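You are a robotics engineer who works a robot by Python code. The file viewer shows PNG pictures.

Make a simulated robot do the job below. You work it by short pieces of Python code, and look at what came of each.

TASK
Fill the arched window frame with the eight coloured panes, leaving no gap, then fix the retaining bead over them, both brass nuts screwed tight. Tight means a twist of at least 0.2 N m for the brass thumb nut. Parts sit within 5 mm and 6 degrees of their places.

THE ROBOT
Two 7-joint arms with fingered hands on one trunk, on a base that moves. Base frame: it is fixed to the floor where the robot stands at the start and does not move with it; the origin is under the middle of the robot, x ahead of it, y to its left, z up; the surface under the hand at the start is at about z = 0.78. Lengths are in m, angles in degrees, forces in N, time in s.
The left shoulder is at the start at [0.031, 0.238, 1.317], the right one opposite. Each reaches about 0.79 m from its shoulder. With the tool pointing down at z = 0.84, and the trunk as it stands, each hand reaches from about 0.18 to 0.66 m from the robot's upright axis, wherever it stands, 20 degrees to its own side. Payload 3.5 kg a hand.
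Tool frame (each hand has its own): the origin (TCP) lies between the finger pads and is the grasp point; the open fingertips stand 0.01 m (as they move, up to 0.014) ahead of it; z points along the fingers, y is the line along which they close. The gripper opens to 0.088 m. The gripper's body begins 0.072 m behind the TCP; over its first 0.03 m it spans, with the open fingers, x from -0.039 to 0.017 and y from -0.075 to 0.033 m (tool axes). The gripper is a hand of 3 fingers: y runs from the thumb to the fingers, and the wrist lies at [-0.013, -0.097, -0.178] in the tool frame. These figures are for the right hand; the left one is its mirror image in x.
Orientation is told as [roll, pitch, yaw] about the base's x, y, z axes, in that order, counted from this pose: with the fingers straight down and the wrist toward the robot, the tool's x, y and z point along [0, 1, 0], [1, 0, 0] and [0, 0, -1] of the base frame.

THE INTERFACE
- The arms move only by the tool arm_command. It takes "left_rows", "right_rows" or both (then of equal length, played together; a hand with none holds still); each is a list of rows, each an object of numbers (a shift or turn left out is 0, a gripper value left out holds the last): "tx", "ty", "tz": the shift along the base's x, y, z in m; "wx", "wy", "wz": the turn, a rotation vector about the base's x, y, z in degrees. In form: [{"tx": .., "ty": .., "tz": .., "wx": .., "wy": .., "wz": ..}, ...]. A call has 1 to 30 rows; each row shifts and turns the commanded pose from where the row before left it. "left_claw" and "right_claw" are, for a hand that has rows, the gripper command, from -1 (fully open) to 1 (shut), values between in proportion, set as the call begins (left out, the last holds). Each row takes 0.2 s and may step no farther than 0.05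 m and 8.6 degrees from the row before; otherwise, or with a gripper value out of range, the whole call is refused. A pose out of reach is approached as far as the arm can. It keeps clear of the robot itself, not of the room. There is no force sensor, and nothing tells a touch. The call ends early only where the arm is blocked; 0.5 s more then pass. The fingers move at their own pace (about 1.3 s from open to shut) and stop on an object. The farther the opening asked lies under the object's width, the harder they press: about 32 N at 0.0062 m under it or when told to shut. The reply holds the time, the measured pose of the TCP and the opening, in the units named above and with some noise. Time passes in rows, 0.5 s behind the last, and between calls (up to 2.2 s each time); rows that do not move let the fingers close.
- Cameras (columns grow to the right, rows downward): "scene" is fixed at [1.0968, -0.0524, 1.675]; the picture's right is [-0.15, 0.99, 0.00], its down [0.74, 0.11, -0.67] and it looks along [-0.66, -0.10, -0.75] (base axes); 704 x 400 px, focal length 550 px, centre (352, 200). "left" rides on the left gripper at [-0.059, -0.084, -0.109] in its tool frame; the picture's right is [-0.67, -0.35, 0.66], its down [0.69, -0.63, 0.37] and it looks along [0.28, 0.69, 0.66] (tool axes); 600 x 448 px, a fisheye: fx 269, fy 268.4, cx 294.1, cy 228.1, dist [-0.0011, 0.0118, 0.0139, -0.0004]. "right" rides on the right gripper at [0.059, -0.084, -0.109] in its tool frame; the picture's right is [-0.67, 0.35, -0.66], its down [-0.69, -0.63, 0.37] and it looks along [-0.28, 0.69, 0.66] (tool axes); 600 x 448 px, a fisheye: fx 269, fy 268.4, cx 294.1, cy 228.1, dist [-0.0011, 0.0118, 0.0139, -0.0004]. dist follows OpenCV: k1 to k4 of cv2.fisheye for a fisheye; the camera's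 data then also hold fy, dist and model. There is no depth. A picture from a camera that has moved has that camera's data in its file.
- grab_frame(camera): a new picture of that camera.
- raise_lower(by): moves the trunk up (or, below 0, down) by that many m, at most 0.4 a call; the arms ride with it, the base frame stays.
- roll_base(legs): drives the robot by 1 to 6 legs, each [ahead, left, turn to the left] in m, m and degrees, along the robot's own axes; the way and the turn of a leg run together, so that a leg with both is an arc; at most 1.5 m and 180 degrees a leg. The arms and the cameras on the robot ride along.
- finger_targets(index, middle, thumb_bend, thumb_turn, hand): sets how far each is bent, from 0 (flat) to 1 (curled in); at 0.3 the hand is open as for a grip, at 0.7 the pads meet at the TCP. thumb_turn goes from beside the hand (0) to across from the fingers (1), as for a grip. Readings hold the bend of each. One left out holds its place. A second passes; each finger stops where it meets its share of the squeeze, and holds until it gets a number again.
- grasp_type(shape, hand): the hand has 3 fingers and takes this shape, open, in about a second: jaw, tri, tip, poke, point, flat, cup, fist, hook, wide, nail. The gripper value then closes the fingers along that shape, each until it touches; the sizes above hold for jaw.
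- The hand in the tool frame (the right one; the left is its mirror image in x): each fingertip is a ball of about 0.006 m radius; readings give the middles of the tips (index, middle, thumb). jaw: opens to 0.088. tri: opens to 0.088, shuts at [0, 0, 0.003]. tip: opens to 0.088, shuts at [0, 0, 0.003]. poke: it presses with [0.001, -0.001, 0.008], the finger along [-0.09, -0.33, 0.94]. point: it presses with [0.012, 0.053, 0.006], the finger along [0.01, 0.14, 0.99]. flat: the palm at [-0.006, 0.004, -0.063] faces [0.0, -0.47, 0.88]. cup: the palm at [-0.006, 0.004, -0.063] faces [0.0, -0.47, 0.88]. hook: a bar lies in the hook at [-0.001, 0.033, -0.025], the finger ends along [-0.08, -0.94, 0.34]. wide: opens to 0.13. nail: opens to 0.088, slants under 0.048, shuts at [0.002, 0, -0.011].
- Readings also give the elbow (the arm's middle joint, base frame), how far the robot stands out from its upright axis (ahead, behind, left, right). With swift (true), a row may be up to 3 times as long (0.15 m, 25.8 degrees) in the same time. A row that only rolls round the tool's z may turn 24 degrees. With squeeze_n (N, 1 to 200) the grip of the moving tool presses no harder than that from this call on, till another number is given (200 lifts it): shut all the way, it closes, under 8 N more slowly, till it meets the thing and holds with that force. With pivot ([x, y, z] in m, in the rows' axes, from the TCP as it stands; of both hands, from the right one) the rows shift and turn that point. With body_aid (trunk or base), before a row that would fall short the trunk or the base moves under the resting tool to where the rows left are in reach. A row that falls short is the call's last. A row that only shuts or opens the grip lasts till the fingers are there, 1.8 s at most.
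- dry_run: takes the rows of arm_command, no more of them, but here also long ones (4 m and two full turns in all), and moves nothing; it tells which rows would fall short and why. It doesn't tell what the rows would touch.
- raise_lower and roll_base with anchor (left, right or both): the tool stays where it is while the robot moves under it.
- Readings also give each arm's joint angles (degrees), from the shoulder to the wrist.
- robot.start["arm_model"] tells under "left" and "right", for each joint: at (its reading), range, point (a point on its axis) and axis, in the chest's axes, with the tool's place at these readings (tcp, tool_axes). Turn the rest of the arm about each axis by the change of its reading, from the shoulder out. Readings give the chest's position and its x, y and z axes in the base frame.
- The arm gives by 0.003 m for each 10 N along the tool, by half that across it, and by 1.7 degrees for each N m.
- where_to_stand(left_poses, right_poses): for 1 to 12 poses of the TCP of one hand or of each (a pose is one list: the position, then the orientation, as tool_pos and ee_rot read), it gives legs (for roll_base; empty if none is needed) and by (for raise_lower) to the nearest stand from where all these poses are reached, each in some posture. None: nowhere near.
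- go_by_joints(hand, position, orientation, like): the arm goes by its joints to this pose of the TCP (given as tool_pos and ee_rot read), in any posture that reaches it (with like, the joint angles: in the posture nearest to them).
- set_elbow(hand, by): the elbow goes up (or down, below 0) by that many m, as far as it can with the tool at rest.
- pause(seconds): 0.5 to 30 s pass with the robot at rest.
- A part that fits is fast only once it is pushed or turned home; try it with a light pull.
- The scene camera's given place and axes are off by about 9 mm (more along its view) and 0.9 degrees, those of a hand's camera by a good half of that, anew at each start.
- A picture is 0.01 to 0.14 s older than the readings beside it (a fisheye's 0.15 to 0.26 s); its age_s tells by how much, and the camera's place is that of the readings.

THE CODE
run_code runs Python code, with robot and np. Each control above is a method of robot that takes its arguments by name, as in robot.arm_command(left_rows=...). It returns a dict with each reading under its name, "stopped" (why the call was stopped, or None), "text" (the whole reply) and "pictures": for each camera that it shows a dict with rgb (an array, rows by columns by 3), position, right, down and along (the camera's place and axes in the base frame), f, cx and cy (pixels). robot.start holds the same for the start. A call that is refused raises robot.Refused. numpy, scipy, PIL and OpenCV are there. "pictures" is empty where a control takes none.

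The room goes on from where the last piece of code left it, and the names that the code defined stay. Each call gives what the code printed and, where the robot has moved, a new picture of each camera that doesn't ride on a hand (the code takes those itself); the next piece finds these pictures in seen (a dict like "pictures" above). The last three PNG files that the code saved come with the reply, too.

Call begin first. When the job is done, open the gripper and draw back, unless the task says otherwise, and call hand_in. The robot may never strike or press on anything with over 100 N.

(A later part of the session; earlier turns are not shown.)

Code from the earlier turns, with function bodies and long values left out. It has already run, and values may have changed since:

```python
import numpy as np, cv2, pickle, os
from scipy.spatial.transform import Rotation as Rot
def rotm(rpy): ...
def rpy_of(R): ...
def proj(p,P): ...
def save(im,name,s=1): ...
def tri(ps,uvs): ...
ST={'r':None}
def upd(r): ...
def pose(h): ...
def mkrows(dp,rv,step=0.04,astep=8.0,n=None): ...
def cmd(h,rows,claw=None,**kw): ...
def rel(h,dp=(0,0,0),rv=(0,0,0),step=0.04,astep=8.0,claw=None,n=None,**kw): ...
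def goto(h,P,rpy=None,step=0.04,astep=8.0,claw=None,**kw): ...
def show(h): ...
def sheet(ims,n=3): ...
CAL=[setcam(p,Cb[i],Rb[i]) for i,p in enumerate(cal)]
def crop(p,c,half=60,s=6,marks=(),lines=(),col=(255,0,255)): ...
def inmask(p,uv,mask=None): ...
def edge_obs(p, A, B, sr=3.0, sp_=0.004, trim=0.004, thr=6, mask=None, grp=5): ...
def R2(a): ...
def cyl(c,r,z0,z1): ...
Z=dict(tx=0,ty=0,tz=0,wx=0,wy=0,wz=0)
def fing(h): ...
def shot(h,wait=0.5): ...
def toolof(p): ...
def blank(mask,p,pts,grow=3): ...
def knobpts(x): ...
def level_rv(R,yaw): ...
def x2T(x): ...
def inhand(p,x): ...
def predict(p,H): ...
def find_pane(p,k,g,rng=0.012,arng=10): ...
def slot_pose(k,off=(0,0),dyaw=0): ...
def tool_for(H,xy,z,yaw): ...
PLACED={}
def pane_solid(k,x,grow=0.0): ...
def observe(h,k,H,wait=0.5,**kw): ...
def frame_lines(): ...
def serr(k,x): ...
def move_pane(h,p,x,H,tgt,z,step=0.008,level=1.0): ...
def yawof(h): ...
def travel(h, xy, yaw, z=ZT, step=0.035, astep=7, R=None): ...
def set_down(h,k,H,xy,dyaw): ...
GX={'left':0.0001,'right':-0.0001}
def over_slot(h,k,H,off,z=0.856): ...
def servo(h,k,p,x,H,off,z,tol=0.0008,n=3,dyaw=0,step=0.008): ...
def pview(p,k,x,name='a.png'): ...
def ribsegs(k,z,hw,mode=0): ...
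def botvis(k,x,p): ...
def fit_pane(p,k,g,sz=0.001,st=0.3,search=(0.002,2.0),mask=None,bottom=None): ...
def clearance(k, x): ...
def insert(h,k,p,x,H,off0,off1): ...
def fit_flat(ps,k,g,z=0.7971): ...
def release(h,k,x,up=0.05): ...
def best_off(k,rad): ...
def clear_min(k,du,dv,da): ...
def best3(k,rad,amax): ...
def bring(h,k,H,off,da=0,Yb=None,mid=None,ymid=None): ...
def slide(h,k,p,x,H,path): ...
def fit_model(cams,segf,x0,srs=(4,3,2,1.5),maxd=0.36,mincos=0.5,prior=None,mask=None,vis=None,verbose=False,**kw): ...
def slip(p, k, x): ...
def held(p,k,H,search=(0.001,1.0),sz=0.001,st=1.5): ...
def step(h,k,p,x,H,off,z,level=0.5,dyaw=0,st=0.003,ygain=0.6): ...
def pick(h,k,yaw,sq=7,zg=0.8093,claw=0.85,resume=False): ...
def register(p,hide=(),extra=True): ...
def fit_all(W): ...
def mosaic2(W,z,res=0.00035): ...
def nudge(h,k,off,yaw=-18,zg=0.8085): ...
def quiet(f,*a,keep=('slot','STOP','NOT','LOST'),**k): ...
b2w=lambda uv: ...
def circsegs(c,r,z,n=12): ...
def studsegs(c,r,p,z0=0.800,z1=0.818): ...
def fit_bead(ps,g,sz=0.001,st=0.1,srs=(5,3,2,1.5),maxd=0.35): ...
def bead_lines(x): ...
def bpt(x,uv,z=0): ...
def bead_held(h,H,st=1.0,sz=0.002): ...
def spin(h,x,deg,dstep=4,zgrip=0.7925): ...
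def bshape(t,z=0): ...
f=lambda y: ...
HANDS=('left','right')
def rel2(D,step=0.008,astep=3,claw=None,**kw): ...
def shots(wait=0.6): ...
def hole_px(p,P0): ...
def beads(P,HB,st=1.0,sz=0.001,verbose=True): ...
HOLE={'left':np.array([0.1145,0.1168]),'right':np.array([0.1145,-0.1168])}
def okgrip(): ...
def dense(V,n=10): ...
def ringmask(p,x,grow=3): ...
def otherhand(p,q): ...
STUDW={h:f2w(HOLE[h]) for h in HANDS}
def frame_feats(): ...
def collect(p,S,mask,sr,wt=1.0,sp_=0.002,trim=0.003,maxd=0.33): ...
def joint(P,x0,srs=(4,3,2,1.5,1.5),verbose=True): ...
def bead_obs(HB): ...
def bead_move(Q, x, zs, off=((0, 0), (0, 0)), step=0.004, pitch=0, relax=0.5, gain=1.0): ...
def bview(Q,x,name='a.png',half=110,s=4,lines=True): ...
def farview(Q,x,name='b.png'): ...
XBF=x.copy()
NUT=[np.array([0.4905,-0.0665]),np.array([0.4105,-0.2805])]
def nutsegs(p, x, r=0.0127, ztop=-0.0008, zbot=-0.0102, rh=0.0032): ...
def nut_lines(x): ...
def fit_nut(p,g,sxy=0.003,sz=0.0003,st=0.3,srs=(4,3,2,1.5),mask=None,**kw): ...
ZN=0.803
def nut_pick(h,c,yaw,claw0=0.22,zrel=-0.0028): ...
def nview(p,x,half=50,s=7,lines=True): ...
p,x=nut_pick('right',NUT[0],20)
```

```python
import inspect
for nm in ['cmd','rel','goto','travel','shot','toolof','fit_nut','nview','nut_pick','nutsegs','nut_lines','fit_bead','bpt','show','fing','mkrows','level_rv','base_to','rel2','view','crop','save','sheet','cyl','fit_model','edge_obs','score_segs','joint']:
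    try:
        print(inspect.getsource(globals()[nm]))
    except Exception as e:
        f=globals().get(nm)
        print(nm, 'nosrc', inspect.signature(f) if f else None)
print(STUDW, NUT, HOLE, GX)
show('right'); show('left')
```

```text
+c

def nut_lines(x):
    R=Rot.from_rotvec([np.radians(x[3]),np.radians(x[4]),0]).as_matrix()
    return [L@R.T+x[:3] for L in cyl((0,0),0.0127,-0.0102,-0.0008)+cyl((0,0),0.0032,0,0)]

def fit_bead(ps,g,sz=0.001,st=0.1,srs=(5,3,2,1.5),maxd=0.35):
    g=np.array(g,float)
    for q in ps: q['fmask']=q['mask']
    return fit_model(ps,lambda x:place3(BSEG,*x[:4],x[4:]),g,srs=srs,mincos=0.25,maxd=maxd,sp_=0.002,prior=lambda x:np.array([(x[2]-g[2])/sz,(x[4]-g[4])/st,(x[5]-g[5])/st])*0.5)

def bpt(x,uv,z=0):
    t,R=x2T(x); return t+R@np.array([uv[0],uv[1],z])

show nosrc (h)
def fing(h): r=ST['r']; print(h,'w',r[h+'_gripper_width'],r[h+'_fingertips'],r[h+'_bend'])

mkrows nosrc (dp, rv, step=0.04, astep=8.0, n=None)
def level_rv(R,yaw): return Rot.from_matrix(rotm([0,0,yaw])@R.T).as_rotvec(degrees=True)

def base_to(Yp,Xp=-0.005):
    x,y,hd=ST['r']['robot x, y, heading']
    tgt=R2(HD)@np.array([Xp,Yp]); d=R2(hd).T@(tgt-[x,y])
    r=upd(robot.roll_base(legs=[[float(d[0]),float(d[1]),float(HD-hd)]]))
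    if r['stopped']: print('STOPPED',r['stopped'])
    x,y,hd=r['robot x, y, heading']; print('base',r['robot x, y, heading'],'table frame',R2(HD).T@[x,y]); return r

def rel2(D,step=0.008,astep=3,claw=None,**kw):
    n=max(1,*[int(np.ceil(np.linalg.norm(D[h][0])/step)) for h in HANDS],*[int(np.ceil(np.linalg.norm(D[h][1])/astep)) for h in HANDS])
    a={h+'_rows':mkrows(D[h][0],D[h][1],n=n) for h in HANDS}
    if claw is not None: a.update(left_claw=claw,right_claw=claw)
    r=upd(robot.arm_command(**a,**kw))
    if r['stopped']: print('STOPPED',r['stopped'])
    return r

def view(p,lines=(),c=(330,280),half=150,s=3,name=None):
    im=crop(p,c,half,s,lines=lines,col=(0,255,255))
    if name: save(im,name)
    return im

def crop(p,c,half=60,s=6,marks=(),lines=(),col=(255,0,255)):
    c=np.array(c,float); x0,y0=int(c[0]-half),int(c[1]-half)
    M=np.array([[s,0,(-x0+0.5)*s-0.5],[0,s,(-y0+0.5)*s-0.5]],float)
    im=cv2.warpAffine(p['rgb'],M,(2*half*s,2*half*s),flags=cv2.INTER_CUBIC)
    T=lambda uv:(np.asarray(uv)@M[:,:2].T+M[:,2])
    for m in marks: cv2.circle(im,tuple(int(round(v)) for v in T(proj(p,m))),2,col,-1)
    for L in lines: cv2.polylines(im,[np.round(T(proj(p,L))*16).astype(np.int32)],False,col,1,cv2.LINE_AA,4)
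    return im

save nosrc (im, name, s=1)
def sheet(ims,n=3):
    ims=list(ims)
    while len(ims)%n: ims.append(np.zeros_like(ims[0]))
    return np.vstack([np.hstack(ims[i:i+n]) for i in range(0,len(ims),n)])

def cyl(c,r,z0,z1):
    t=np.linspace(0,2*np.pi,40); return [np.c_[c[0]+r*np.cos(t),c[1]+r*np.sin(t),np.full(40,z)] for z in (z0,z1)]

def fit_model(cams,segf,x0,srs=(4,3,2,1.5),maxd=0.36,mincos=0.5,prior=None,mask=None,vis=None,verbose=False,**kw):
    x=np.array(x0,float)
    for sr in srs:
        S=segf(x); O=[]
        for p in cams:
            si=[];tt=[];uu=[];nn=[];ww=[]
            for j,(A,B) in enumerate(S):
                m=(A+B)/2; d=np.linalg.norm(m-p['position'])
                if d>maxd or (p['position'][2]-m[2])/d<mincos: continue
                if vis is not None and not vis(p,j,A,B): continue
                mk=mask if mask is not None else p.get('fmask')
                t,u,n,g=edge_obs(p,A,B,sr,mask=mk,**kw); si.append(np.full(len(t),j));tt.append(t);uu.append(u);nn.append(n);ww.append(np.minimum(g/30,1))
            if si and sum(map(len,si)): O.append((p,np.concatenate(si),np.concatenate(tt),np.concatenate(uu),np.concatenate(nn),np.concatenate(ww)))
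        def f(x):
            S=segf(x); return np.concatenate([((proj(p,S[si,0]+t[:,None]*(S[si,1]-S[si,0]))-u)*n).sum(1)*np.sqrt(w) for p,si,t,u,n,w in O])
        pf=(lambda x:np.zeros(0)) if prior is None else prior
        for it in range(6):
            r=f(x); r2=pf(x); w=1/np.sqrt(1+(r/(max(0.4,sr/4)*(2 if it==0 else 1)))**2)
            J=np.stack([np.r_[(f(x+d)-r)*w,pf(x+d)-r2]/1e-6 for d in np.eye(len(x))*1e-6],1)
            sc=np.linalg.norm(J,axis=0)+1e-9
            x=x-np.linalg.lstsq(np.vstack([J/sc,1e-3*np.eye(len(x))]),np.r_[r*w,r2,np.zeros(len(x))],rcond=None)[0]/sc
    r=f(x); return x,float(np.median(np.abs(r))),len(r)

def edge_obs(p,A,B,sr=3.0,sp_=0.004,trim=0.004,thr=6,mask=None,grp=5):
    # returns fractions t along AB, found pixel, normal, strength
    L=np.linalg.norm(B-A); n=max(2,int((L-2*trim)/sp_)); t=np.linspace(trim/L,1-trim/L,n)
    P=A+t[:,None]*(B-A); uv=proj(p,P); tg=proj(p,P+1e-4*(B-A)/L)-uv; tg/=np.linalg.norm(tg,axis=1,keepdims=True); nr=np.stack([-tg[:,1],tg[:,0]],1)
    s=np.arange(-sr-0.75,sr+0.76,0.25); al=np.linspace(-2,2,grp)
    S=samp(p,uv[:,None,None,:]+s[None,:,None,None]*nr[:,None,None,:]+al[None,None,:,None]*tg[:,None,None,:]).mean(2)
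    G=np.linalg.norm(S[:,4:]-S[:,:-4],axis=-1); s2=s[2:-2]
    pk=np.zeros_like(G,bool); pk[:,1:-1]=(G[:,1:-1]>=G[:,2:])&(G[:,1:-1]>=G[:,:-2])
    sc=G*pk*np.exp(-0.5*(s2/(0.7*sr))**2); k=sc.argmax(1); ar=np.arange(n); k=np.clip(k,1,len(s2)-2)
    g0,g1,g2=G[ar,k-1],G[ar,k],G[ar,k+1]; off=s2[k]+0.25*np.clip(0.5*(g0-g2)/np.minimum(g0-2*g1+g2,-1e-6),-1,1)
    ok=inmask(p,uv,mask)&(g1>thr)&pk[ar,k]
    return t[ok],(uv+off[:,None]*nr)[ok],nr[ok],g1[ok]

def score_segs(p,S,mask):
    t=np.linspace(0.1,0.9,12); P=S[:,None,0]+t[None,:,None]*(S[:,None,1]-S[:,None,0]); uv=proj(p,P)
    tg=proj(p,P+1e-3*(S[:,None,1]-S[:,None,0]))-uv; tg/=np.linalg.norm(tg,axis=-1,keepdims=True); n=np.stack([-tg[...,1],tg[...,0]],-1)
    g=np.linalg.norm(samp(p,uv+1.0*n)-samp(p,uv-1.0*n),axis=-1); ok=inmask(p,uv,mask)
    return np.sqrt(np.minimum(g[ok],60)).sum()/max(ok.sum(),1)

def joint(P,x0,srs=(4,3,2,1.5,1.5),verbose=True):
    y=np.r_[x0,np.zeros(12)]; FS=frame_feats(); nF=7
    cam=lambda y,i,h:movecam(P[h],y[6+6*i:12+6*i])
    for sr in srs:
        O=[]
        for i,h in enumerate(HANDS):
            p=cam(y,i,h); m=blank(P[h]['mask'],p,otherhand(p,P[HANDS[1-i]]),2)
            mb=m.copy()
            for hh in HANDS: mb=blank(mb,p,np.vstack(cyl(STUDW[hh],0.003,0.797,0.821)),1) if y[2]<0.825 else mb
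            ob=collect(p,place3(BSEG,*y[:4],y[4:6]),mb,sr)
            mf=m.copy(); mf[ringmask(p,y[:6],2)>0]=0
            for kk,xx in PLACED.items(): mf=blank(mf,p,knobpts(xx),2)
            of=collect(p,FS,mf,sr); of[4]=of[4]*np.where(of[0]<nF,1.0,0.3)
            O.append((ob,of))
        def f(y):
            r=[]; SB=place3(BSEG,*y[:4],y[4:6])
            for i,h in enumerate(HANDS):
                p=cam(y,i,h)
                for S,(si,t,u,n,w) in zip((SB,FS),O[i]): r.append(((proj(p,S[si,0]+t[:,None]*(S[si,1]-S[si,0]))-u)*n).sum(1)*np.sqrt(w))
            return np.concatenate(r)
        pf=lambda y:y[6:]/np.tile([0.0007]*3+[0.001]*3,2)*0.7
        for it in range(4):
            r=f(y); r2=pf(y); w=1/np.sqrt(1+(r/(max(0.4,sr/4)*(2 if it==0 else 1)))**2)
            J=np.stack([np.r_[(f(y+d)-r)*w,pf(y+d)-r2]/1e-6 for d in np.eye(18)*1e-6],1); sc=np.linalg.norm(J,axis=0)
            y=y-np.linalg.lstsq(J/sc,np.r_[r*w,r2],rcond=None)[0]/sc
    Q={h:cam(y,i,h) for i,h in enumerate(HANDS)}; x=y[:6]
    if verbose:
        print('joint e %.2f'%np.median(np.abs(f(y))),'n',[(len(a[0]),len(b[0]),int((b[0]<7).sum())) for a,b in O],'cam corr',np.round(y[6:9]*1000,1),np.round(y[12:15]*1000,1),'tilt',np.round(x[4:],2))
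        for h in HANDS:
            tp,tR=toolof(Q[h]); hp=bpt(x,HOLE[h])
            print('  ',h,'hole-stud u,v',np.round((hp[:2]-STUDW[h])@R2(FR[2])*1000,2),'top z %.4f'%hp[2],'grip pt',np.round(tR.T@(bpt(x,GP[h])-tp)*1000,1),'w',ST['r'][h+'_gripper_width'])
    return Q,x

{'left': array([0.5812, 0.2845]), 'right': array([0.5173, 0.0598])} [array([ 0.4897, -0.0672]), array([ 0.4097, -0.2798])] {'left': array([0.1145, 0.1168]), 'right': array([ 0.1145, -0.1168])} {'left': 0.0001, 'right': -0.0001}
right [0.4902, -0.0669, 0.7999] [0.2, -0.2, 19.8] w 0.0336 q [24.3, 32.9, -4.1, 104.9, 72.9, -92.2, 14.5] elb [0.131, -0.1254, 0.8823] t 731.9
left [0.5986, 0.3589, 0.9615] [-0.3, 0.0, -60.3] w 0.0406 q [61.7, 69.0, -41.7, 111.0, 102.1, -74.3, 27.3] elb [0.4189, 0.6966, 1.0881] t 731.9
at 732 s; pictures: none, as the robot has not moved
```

```python
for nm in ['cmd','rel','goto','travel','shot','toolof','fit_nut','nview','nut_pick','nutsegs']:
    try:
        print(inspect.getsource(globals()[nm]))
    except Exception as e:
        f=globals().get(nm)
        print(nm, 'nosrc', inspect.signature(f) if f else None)
p=shot('right'); save(p['rgb'],'a.png',2)
```

```text
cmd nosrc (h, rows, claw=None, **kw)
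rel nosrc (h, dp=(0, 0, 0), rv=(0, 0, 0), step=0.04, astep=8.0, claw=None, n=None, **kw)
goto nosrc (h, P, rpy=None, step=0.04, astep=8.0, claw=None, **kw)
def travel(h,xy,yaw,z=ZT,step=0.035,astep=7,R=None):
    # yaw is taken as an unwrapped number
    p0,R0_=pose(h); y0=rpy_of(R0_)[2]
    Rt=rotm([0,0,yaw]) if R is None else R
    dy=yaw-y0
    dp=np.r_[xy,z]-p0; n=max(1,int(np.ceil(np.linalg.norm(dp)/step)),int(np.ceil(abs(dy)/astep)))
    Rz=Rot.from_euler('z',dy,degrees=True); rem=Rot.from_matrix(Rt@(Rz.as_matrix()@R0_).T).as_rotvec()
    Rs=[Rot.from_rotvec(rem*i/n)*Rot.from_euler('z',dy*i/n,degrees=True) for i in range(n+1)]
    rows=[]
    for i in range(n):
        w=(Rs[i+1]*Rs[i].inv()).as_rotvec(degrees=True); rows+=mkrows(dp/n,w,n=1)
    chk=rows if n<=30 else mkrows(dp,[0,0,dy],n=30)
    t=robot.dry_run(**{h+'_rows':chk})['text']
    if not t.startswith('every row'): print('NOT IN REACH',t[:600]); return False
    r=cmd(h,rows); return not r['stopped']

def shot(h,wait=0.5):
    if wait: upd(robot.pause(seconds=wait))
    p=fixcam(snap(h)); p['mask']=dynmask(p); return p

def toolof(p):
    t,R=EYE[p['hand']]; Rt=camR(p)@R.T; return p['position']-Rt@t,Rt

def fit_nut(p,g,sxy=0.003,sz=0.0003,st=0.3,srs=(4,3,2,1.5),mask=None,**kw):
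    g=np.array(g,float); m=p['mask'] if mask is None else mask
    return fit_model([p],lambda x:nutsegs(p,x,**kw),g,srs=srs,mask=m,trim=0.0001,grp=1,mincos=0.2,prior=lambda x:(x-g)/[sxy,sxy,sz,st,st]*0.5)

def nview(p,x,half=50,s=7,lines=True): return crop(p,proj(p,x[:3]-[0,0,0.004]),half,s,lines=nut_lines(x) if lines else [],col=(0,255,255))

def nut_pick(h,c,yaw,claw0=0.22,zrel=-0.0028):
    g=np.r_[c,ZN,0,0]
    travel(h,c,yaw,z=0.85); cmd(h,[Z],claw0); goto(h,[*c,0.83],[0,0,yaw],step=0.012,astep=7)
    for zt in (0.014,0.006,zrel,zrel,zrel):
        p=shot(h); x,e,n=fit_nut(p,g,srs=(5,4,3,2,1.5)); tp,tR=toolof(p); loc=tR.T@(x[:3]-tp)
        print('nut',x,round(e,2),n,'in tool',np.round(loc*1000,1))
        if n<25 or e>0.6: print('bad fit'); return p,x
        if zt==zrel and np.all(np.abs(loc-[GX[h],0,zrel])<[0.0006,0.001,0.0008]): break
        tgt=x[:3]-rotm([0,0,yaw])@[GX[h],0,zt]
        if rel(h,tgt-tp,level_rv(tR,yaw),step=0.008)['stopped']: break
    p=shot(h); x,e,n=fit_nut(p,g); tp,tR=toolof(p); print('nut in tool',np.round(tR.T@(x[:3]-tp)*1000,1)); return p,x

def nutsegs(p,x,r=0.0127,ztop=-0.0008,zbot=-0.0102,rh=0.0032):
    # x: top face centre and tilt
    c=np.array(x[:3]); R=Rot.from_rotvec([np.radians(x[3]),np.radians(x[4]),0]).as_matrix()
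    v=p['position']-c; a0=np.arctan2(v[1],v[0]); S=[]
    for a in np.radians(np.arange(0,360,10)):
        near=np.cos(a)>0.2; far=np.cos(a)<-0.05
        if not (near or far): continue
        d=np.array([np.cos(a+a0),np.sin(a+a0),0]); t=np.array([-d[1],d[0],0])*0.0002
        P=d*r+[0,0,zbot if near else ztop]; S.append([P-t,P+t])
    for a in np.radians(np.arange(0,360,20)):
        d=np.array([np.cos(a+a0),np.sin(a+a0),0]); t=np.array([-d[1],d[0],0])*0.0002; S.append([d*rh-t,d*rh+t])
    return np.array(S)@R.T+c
at 732 s; pictures: scene, a.png
```

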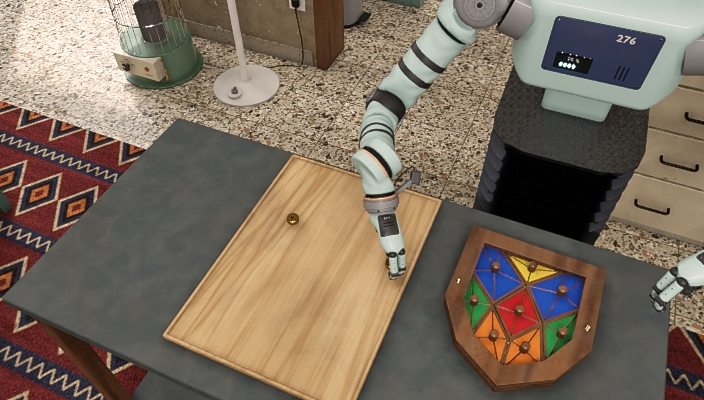

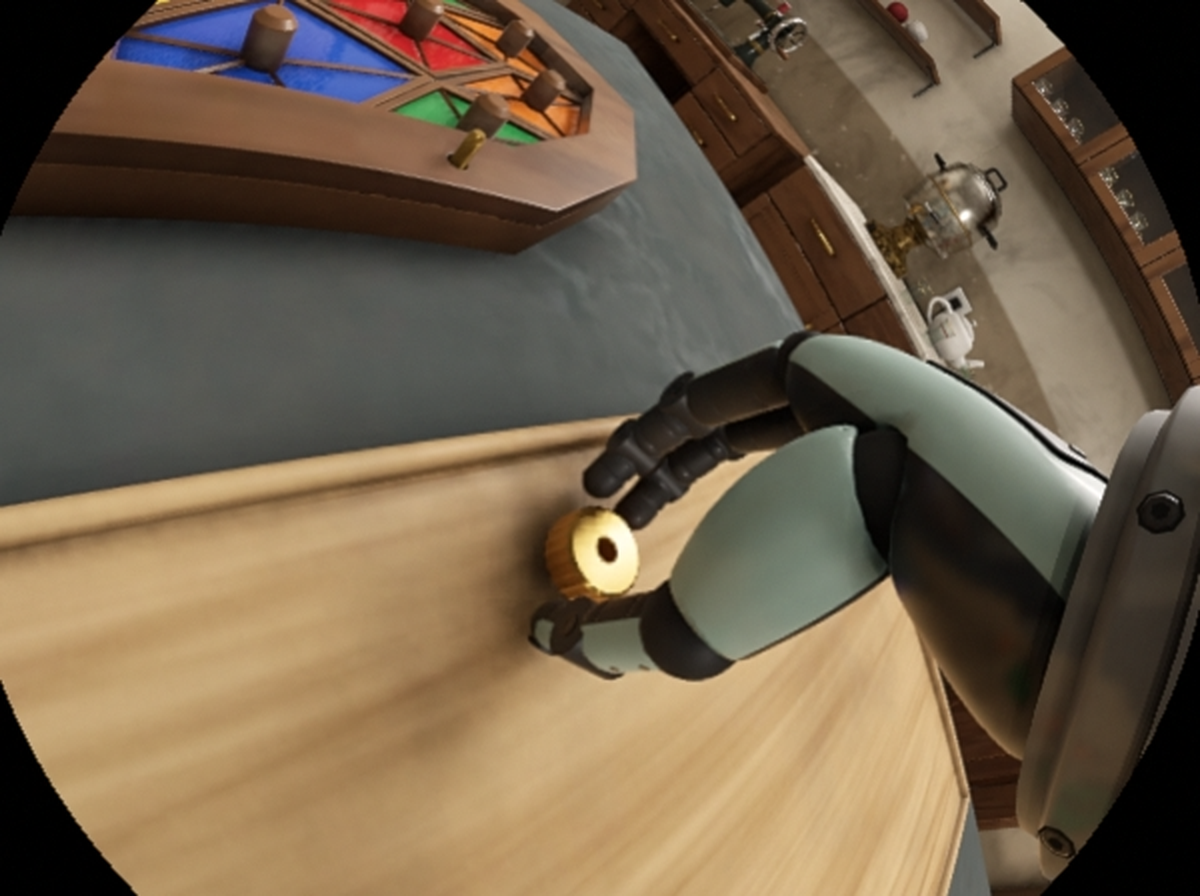

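```python
h='right'
r=cmd(h,[Z,Z,Z],0.6,squeeze_n=8); fing(h)
p=shot(h); x,e,n=fit_nut(p,x); tp,tR=toolof(p); print(x,e,n,'in tool',np.round(tR.T@(x[:3]-tp)*1000,1)); fing(h)
save(np.hstack([nview(p,x),nview(p,x,lines=False)]),'a.png')
```

```text
right w 0.019 [[0.0074, 0.0158, 0.0029], [-0.0072, 0.016, 0.0036], [-0.0001, -0.0169, 0.0034]] [0.61, 0.61, 0.62, 1.0]
[ 0.4915 -0.066   0.8028 -0.0041  0.0269] 0.1370500256659844 14 in tool [ 0.5  1.5 -2.6]
right w 0.0195 [[0.0074, 0.0158, 0.0029], [-0.0072, 0.016, 0.0036], [0.0001, -0.0166, 0.002]] [0.61, 0.61, 0.62, 1.0]
at 735 s; pictures: scene, a.png
```

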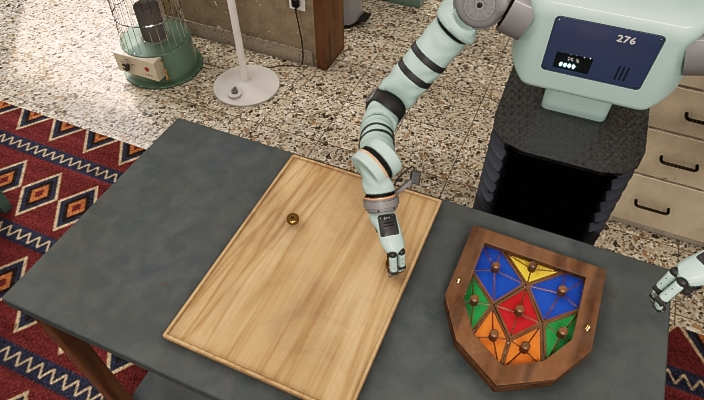

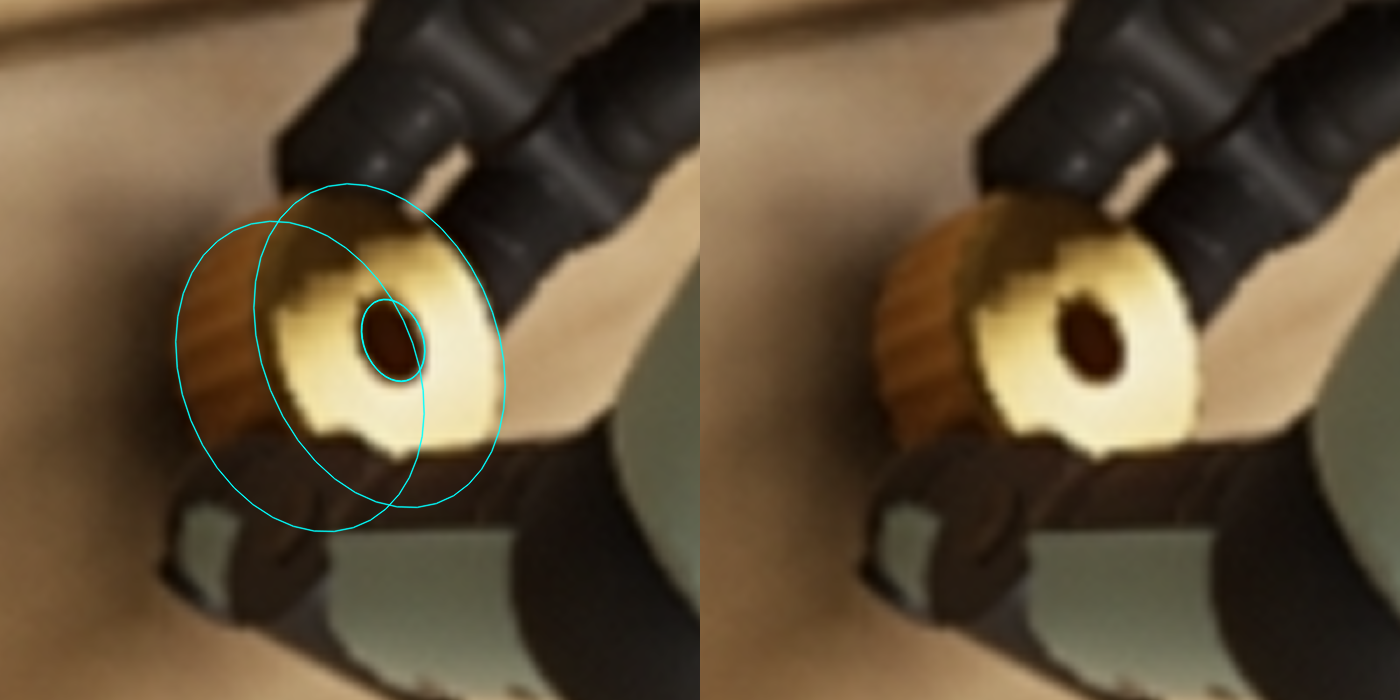

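```python
p_grip=p; x_grip=x.copy()
rel(h,[0,0,0.012],step=0.003)
p=shot(h); tp,tR=toolof(p); fing(h)
print(p['mask'].dtype,p['mask'].max())
# mask: everything except the thumb
def nutmask(p,x):
    g=p['rgb'].astype(float); 
    m=np.ones(p['mask'].shape,p['mask'].dtype)*p['mask'].max()
    return m
g=np.r_[tp+tR@np.array([0.0005,0.0015,-0.0026]),0,0]
c=proj(p,g[:3]-[0,0,0.004]); print(c)
mm=dict(p); mm['rgb']=np.where(p['mask'][...,None]>0,p['rgb'],p['rgb']//2+np.array([0,0,100],np.uint8))
save(np.hstack([nview(p,g),nview(mm,g,lines=False)]),'a.png')
```

```text
right w 0.0195 [[0.0074, 0.0158, 0.0029], [-0.0072, 0.016, 0.0036], [0.0013, -0.0161, 0.0023]] [0.61, 0.61, 0.62, 1.0]
uint8 255
[298.6557 274.1215]
at 736 s; pictures: scene, a.png
```

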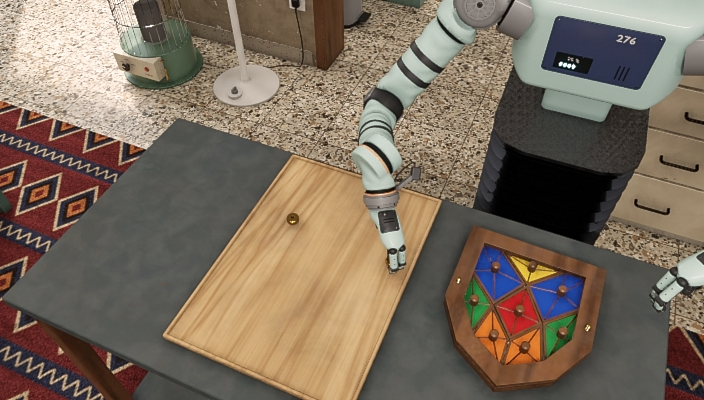

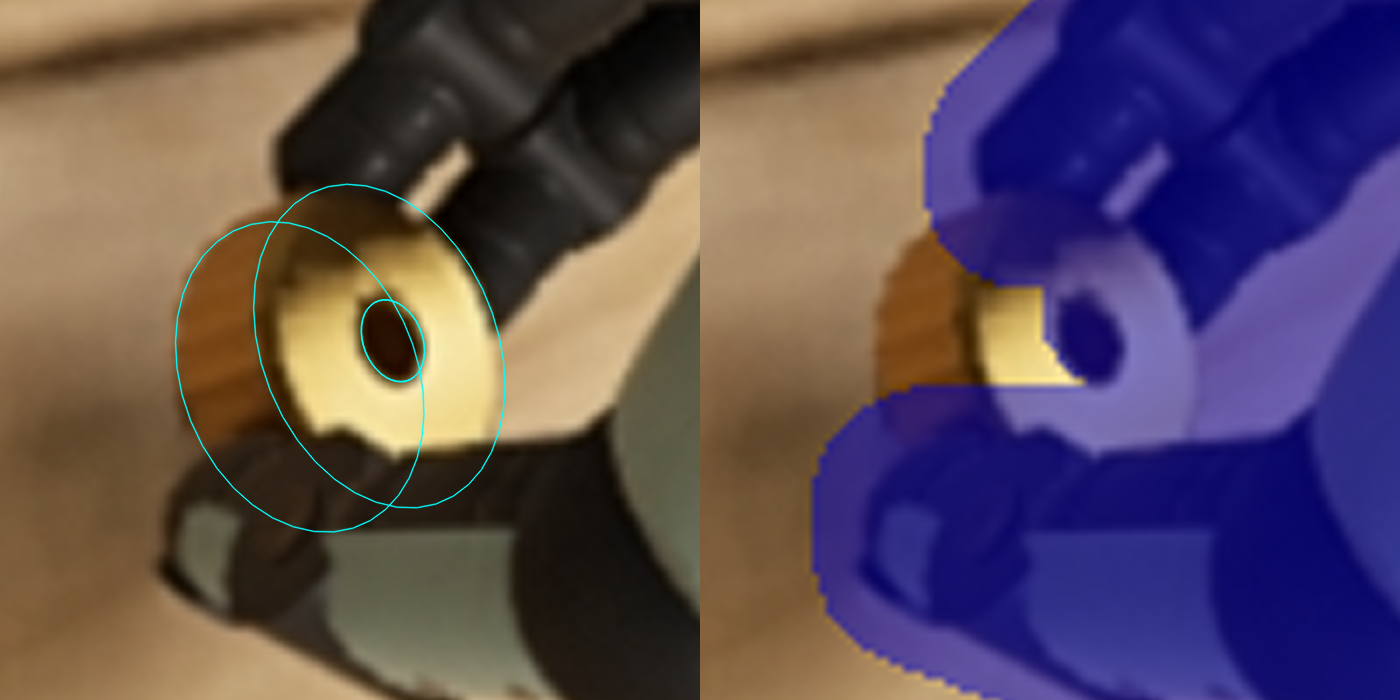

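```python
NM={}
m=np.zeros_like(p['mask']); m[:283]=255; NM['right']=m
x,e,n=fit_nut(p,g,mask=NM[h],sz=0.001,st=2,srs=(3,2,1.5)); print(x,e,n,'in tool',np.round(tR.T@(x[:3]-tp)*1000,2))
tp0,tR0=toolof(p_grip)
x0,e,n=fit_nut(p_grip,x_grip,mask=NM[h],sz=0.0003,st=0.3,srs=(3,2,1.5)); print(x0,e,n,'in tool',np.round(tR0.T@(x0[:3]-tp0)*1000,2))
save(np.hstack([nview(p,x),nview(p_grip,x0)]),'a.png')
rel(h,[0,0,0.06],step=0.012)
P0,R0_=pose(h)
for sgn in (1,-1):
    rows=mkrows(np.r_[STUDW[h],0.845]-P0,[0,0,0],n=1)+mkrows([0,0,0],[0,0,sgn*200],n=20)
    print(sgn,robot.dry_run(right_rows=rows)['text'][:500])
```

```text
[ 0.4921 -0.0657  0.8135 -0.1468  1.4824] 0.22752861261057916 75 in tool [ 0.21  2.04 -1.67]
[ 0.4915 -0.066   0.8024 -0.0148  0.2783] 0.2857752357852935 75 in tool [ 0.54  1.51 -2.25]
1 every row is in reach
right fingertips at the last pose, as now bent (base frame): [[0.51, 0.044, 0.842], [0.502, 0.056, 0.842], [0.53, 0.07, 0.843]]
-1 right hand would fall short: row 14, 15, 16, 17, 18, 19, 20, 21 (row 14: joint 3, 7 at its end (1 is at the shoulder); short by 0.002 m and 3.0 degrees; another posture of the arm reaches the last pose; with body_aid the robot looks for a place from which the rows are in reach)
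right fingertips at the last pose, as now bent (base frame): [[0.502, 0.053, 0.842], [0.503, 0.067, 0.842], [0.534, 0.06, 0.843]]
at 737 s; pictures: scene, a.png
```

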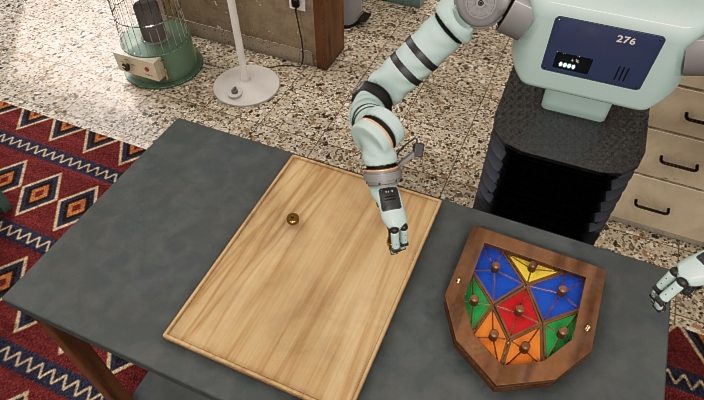

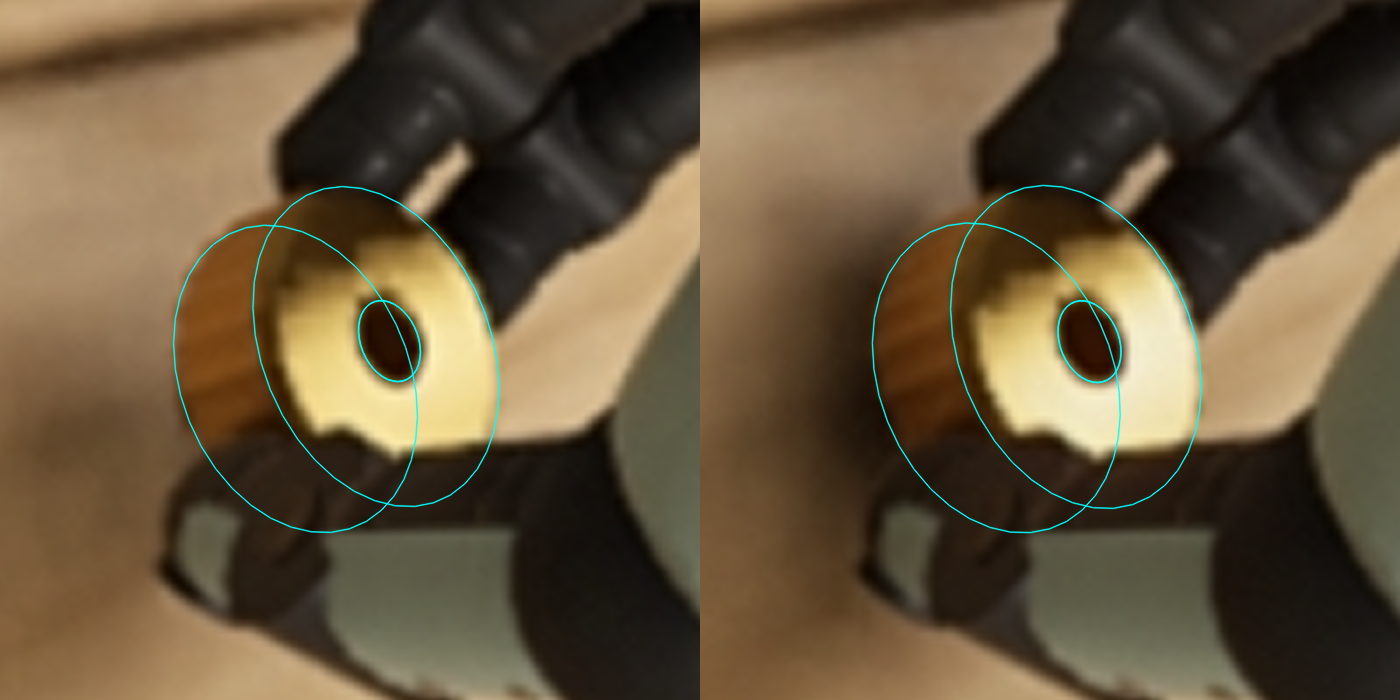

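```python
NIN={'right':np.array([0.0005,0.0013,-0.0024])}
ok=travel('right',STUDW['right'],100,z=0.865,step=0.025,astep=6); print(ok); show('right')
upd(robot.grasp_type(shape='tri',hand='left')); cmd('left',[Z],0.5)
ok=travel('left',[0.44,0.21],-15,z=0.90); print(ok); show('left')
goto('right',[*STUDW['right'],0.846],[0,0,100],step=0.008)
pr=shot('right'); pl=shot('left',0); fing('right')
save(pr['rgb'],'a.png',2); save(pl['rgb'],'b.png',2)
```

```text
True
right [0.5196, 0.0614, 0.8661] [0.1, -0.1, 100.0] w 0.0201 q [55.8, 29.0, -22.2, 78.7, 126.9, -127.4, -26.5] elb [0.2772, -0.0992, 0.9591] t 740.7
True
left [0.4421, 0.2127, 0.9005] [0.5, 0.0, -14.6] w 0.0235 q [82.9, 34.0, -75.3, 128.0, 88.2, -129.1, 150.8] elb [0.4853, 0.5004, 1.0752] t 745.3
right w 0.0206 [[0.0074, 0.0158, 0.0029], [-0.0082, 0.0161, 0.0026], [0.001, -0.0145, 0.0023]] [0.61, 0.62, 0.62, 1.0]
at 747 s; pictures: scene, a.png, b.png
```

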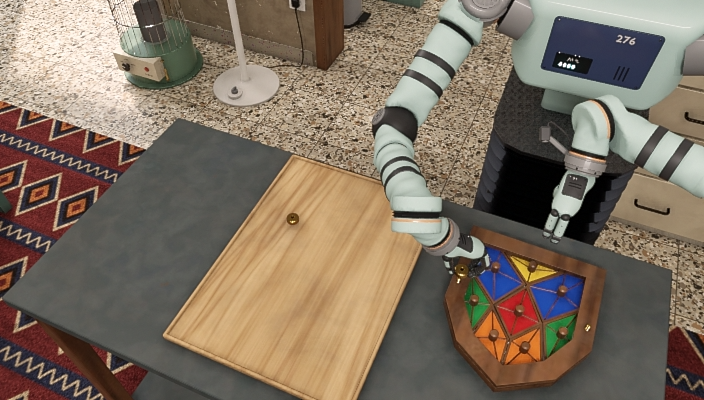

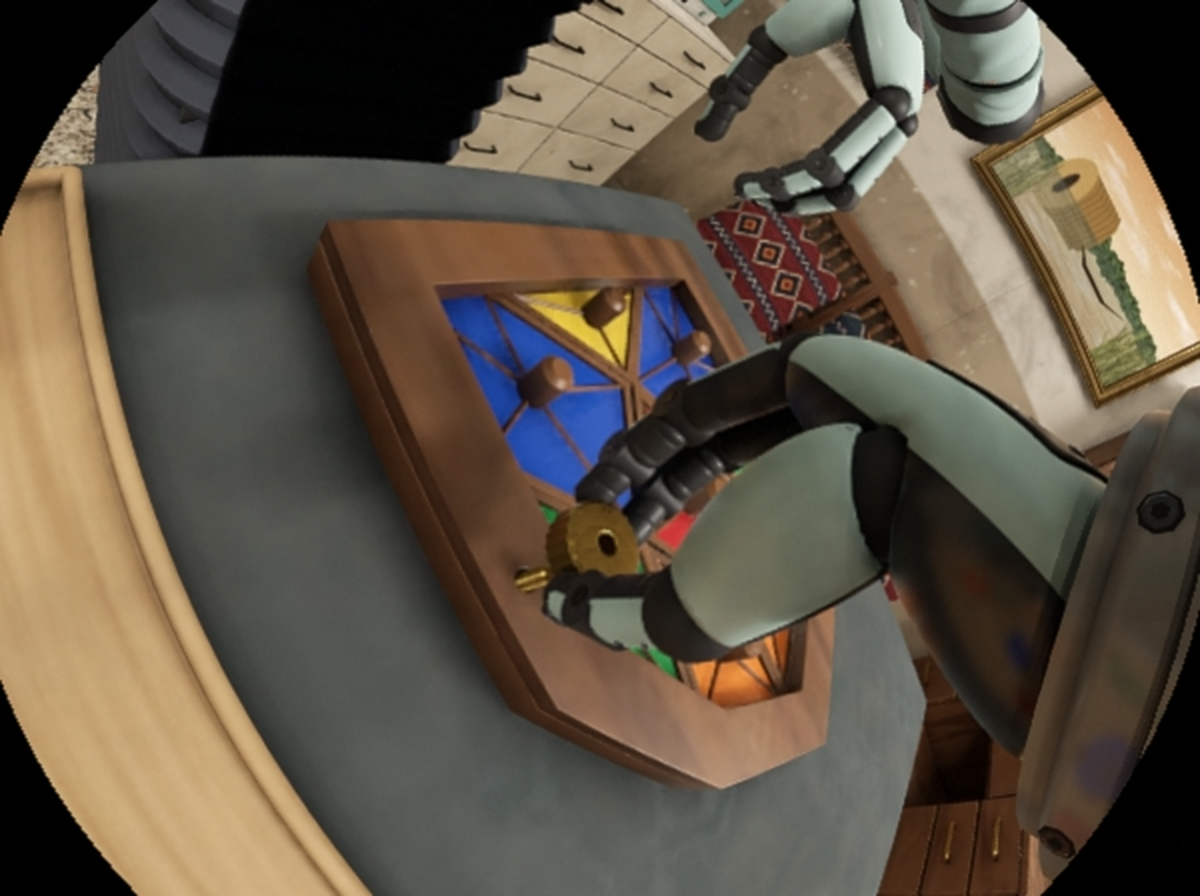

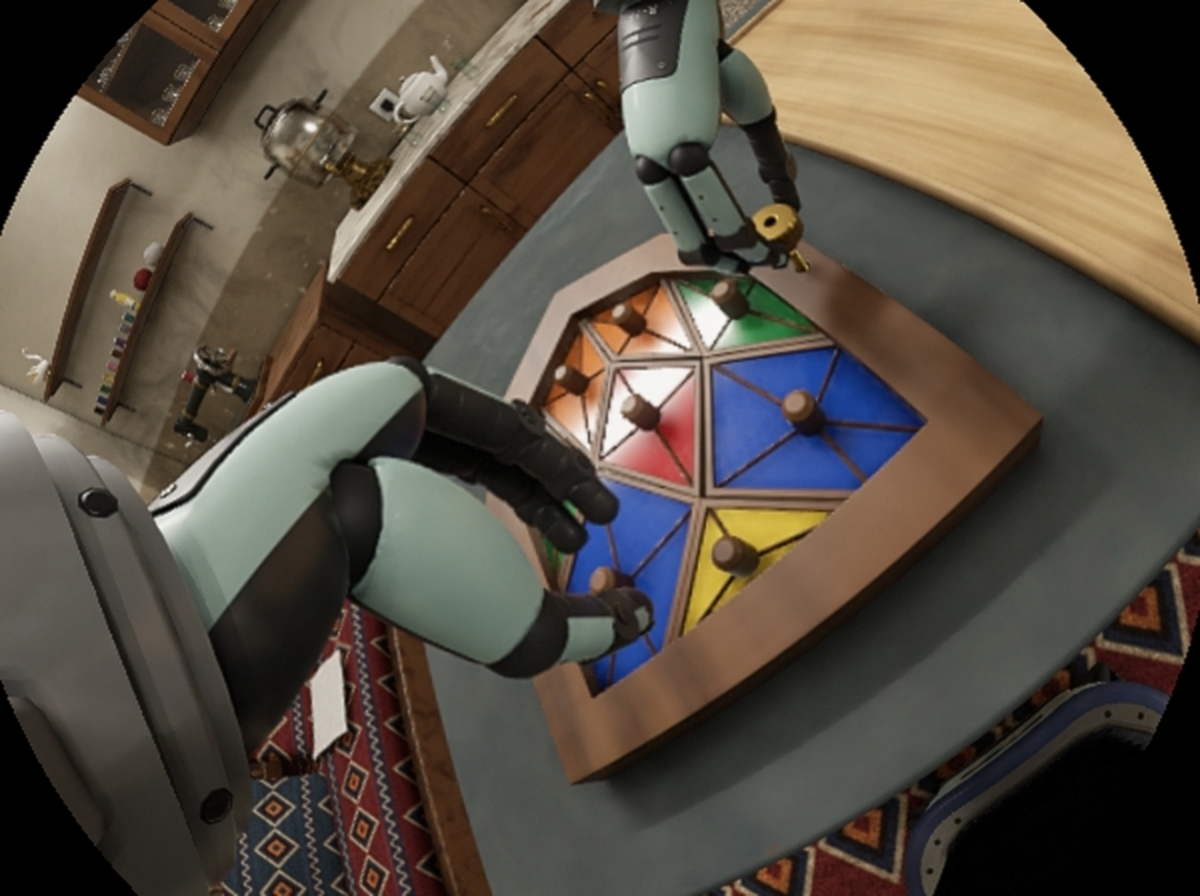

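```python
def regbead(p,other=None,extra=()):
    # register camera to the seated bead; returns corrected picture
    m=p['mask'].copy()
    if other is not None: m=blank(m,p,otherhand(p,other),2)
    for pts in extra: m=blank(m,p,pts,2)
    for kk,xx in PLACED.items(): m=blank(m,p,knobpts(xx),1)
    q=dict(p); q['mask']=m
    x,e,n=fit_bead([q],XBF,sz=0.001,st=0.15)
    # move camera so that bead is at XBF
    t1,R1=x2T(x); t0,R0=x2T(XBF); Rr=R0@R1.T
    o=dict(p); o['position']=t0+Rr@(p['position']-t1)
    for k in ('right','down','along'): o[k]=Rr@np.asarray(p[k])
    sh=bpt(x,HOLE['right'])-bpt(XBF,HOLE['right'])
    return o,x,e,n
print(XBF,[bpt(XBF,HOLE[k]) for k in HANDS])
print(p.keys())
tp,tR=toolof(pr); g=np.r_[tp+tR@NIN['right'],0,0]
ex=[np.vstack(cyl(g[:2],0.013,g[2]-0.017,g[2]))]
qr,xr,e,n=regbead(pr,pl,ex); print(xr-XBF,e,n,bpt(xr,HOLE['right'])-bpt(XBF,HOLE['right']))
ql,xl,e,n=regbead(pl,pr,ex); print(xl-XBF,e,n,bpt(xl,HOLE['right'])-bpt(XBF,HOLE['right']))
tp,tR=toolof(qr); g=np.r_[tp+tR@NIN['right'],0,0]
x,e,n=fit_nut(qr,g,mask=NM[h],sz=0.001,st=5,srs=(4,3,2,1.5)); print(x,e,n,'in tool',np.round(tR.T@(x[:3]-tp)*1000,2))
def studl(h): 
    c=bpt(XBF,HOLE[h]); return cyl(c[:2],0.003,0.8065,0.821)
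def nv2(p,x,h,half=40,s=8,lines=True): return crop(p,proj(p,x[:3]-[0,0,0.012]),half,s,lines=(nut_lines(x)+studl(h)) if lines else [],col=(0,255,255))
save(sheet([nv2(qr,x,h),nv2(qr,x,h,lines=False),nv2(ql,x,h,32,10),nv2(ql,x,h,32,10,False)],2),'a.png')
```

```text
[  0.4392   0.2034   0.8065 -15.8527   0.0754   0.1164] [array([0.5813, 0.2845, 0.8064]), array([0.5174, 0.0598, 0.8062])]
dict_keys(['position', 'right', 'down', 'along', 'f', 'cx', 'cy', 'fy', 'dist', 'model', 'age_s', 'rgb', 'hand', 'tag', 'tp', 'tR', 'id', 'mask', 'f32'])
[ 0.0009  0.0015  0.0008 -0.0759 -0.1226 -0.0512] 0.09639186911445999 554 [0.0007 0.0014 0.0012]
[ 0.0003 -0.0004  0.0006 -0.0237  0.1104 -0.1079] 0.06148862378569324 376 [ 0.0003 -0.0004  0.0005]
[ 0.5159  0.0622  0.8435 -0.916  -1.5525] 0.20646491971315062 75 in tool [ 0.58  2.41 -1.96]
at 747 s; pictures: a.png
```

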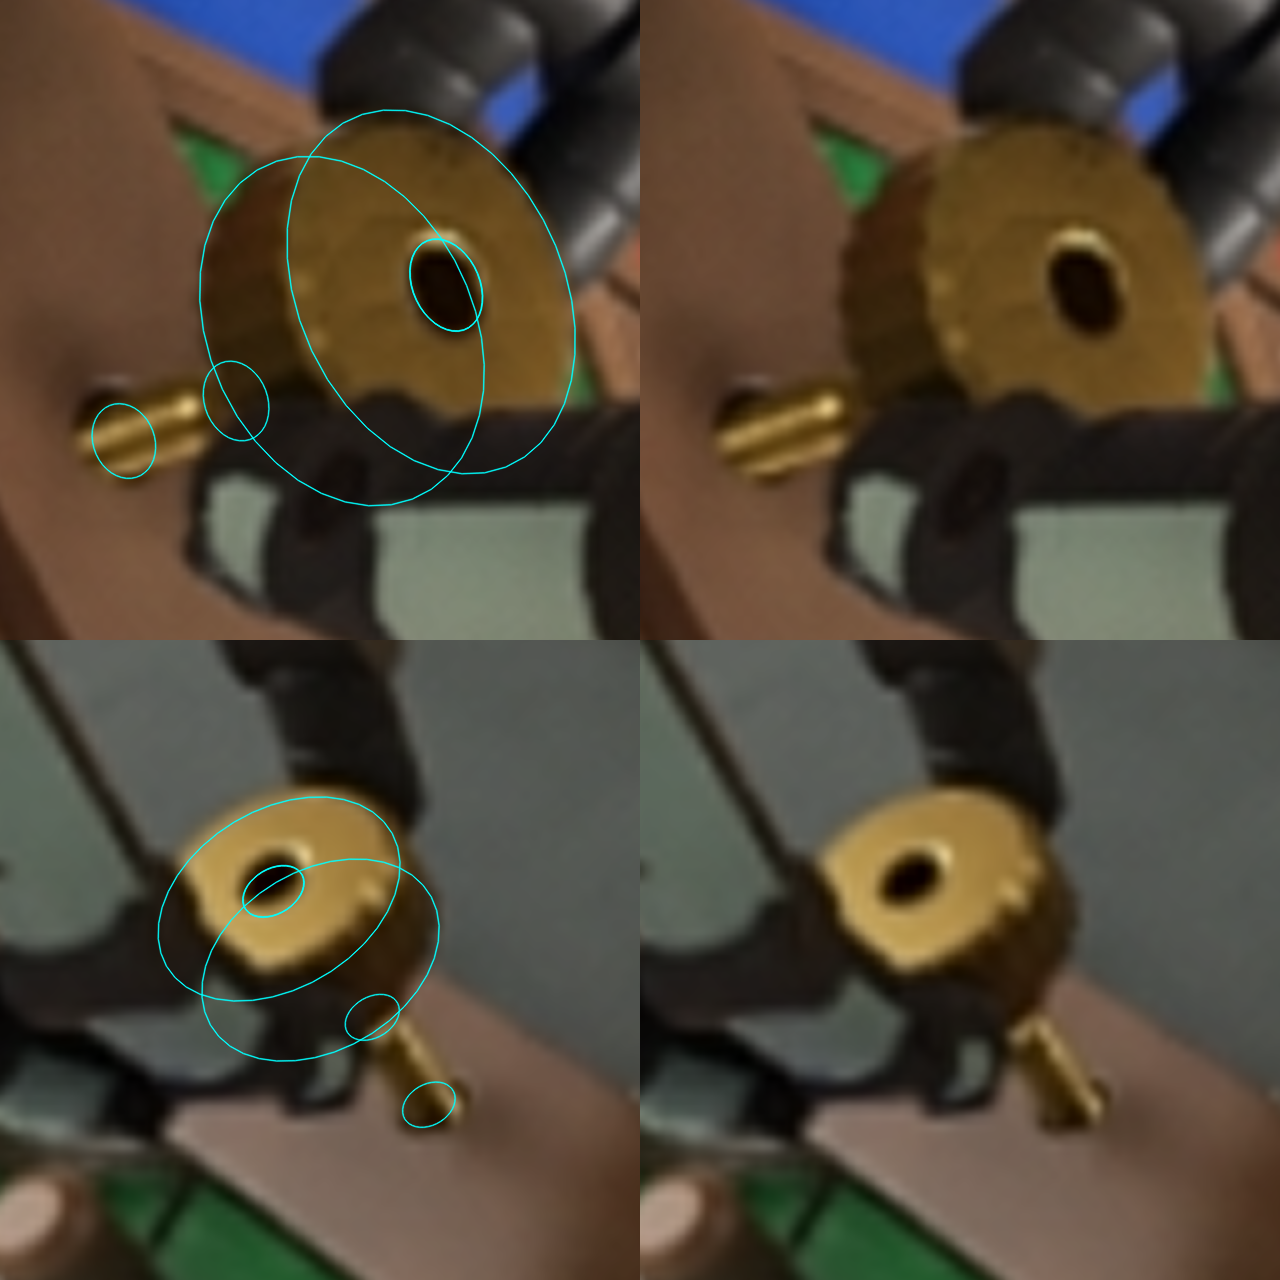

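```python
def fit_nut2(ps,masks,g,srs=(3,2,1.5),st=5,sz=0.003):
    x=np.array(g,float)
    for sr in srs:
        O=[]
        for p,m in zip(ps,masks):
            S=nutsegs(p,x); idx=[];uu=[];nn=[];ww=[]
            for j,(A,B) in enumerate(S):
                t,u,n,gg=edge_obs(p,A,B,sr,mask=m,trim=0.0001,grp=1)
                if len(t): idx.append(j);uu.append(u[0]);nn.append(n[0]);ww.append(min(gg[0]/30,1))
            R=Rot.from_rotvec([np.radians(x[3]),np.radians(x[4]),0]).as_matrix()
            A=S[idx,0]+0.25*(S[idx,1]-S[idx,0])
            O.append((p,(A-x[:3])@R,np.array(uu),np.array(nn),np.array(ww)))
        def f(x):
            R=Rot.from_rotvec([np.radians(x[3]),np.radians(x[4]),0]).as_matrix()
            return np.concatenate([((proj(p,L@R.T+x[:3])-u)*n).sum(1)*np.sqrt(w) for p,L,u,n,w in O])
        pf=lambda x:(x-g)/[0.004,0.004,sz,st,st]*0.5
        for it in range(5):
            r=f(x); w=1/np.sqrt(1+(r/0.5)**2)
            J=np.stack([np.r_[(f(x+d)-r)*w,pf(x+d)-pf(x)]/1e-6 for d in np.eye(5)*1e-6],1); sc=np.linalg.norm(J,axis=0)
            x=x-np.linalg.lstsq(J/sc,np.r_[r*w,pf(x)],rcond=None)[0]/sc
    return x,float(np.median(np.abs(f(x)))),[len(o[1]) for o in O]
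def fingermask(p,ph):
    # blank the other hand's fingers that lie in front of the nut
    h=ph['hand']; tp,tR=toolof(ph); m=np.full_like(p['mask'],255)
    for tip in ST['r'][h+'_fingertips']:
        tip=np.array(tip); out=np.array([0,np.sign(tip[1]),0])
        if np.dot(tR@np.r_[tip[:2],0],p['position']-tp)<0: continue
        for k in range(8):
            c=tp+tR@(tip+k*(out*0.002+[0,0,-0.003])); d=np.linalg.norm(c-p['position'])
            cv2.circle(m,tuple(int(round(v)) for v in proj(p,c)),int(round(269*0.0075/d+1)),0,-1)
    return m
ml=fingermask(ql,qr)
x2,e,n=fit_nut2([qr,ql],[NM[h],ml],x); print(x2,e,n,'in tool',np.round(tR.T@(x2[:3]-tp)*1000,2), 'tool rpy',rpy_of(tR))
mm=dict(ql); mm['rgb']=np.where(ml[...,None]>0,ql['rgb'],ql['rgb']//2+np.array([0,0,100],np.uint8))
save(sheet([nv2(qr,x2,h),nv2(ql,x2,h,32,10),nv2(mm,x2,h,32,10,False)],3),'a.png')
```

```text
[ 0.5157  0.0616  0.8442  0.4296 -3.3378] 0.35677738377081647 [38, 38] in tool [ 0.93  1.9  -2.61] tool rpy [ 0.1492 -0.216  99.9763]
at 747 s; pictures: a.png
```

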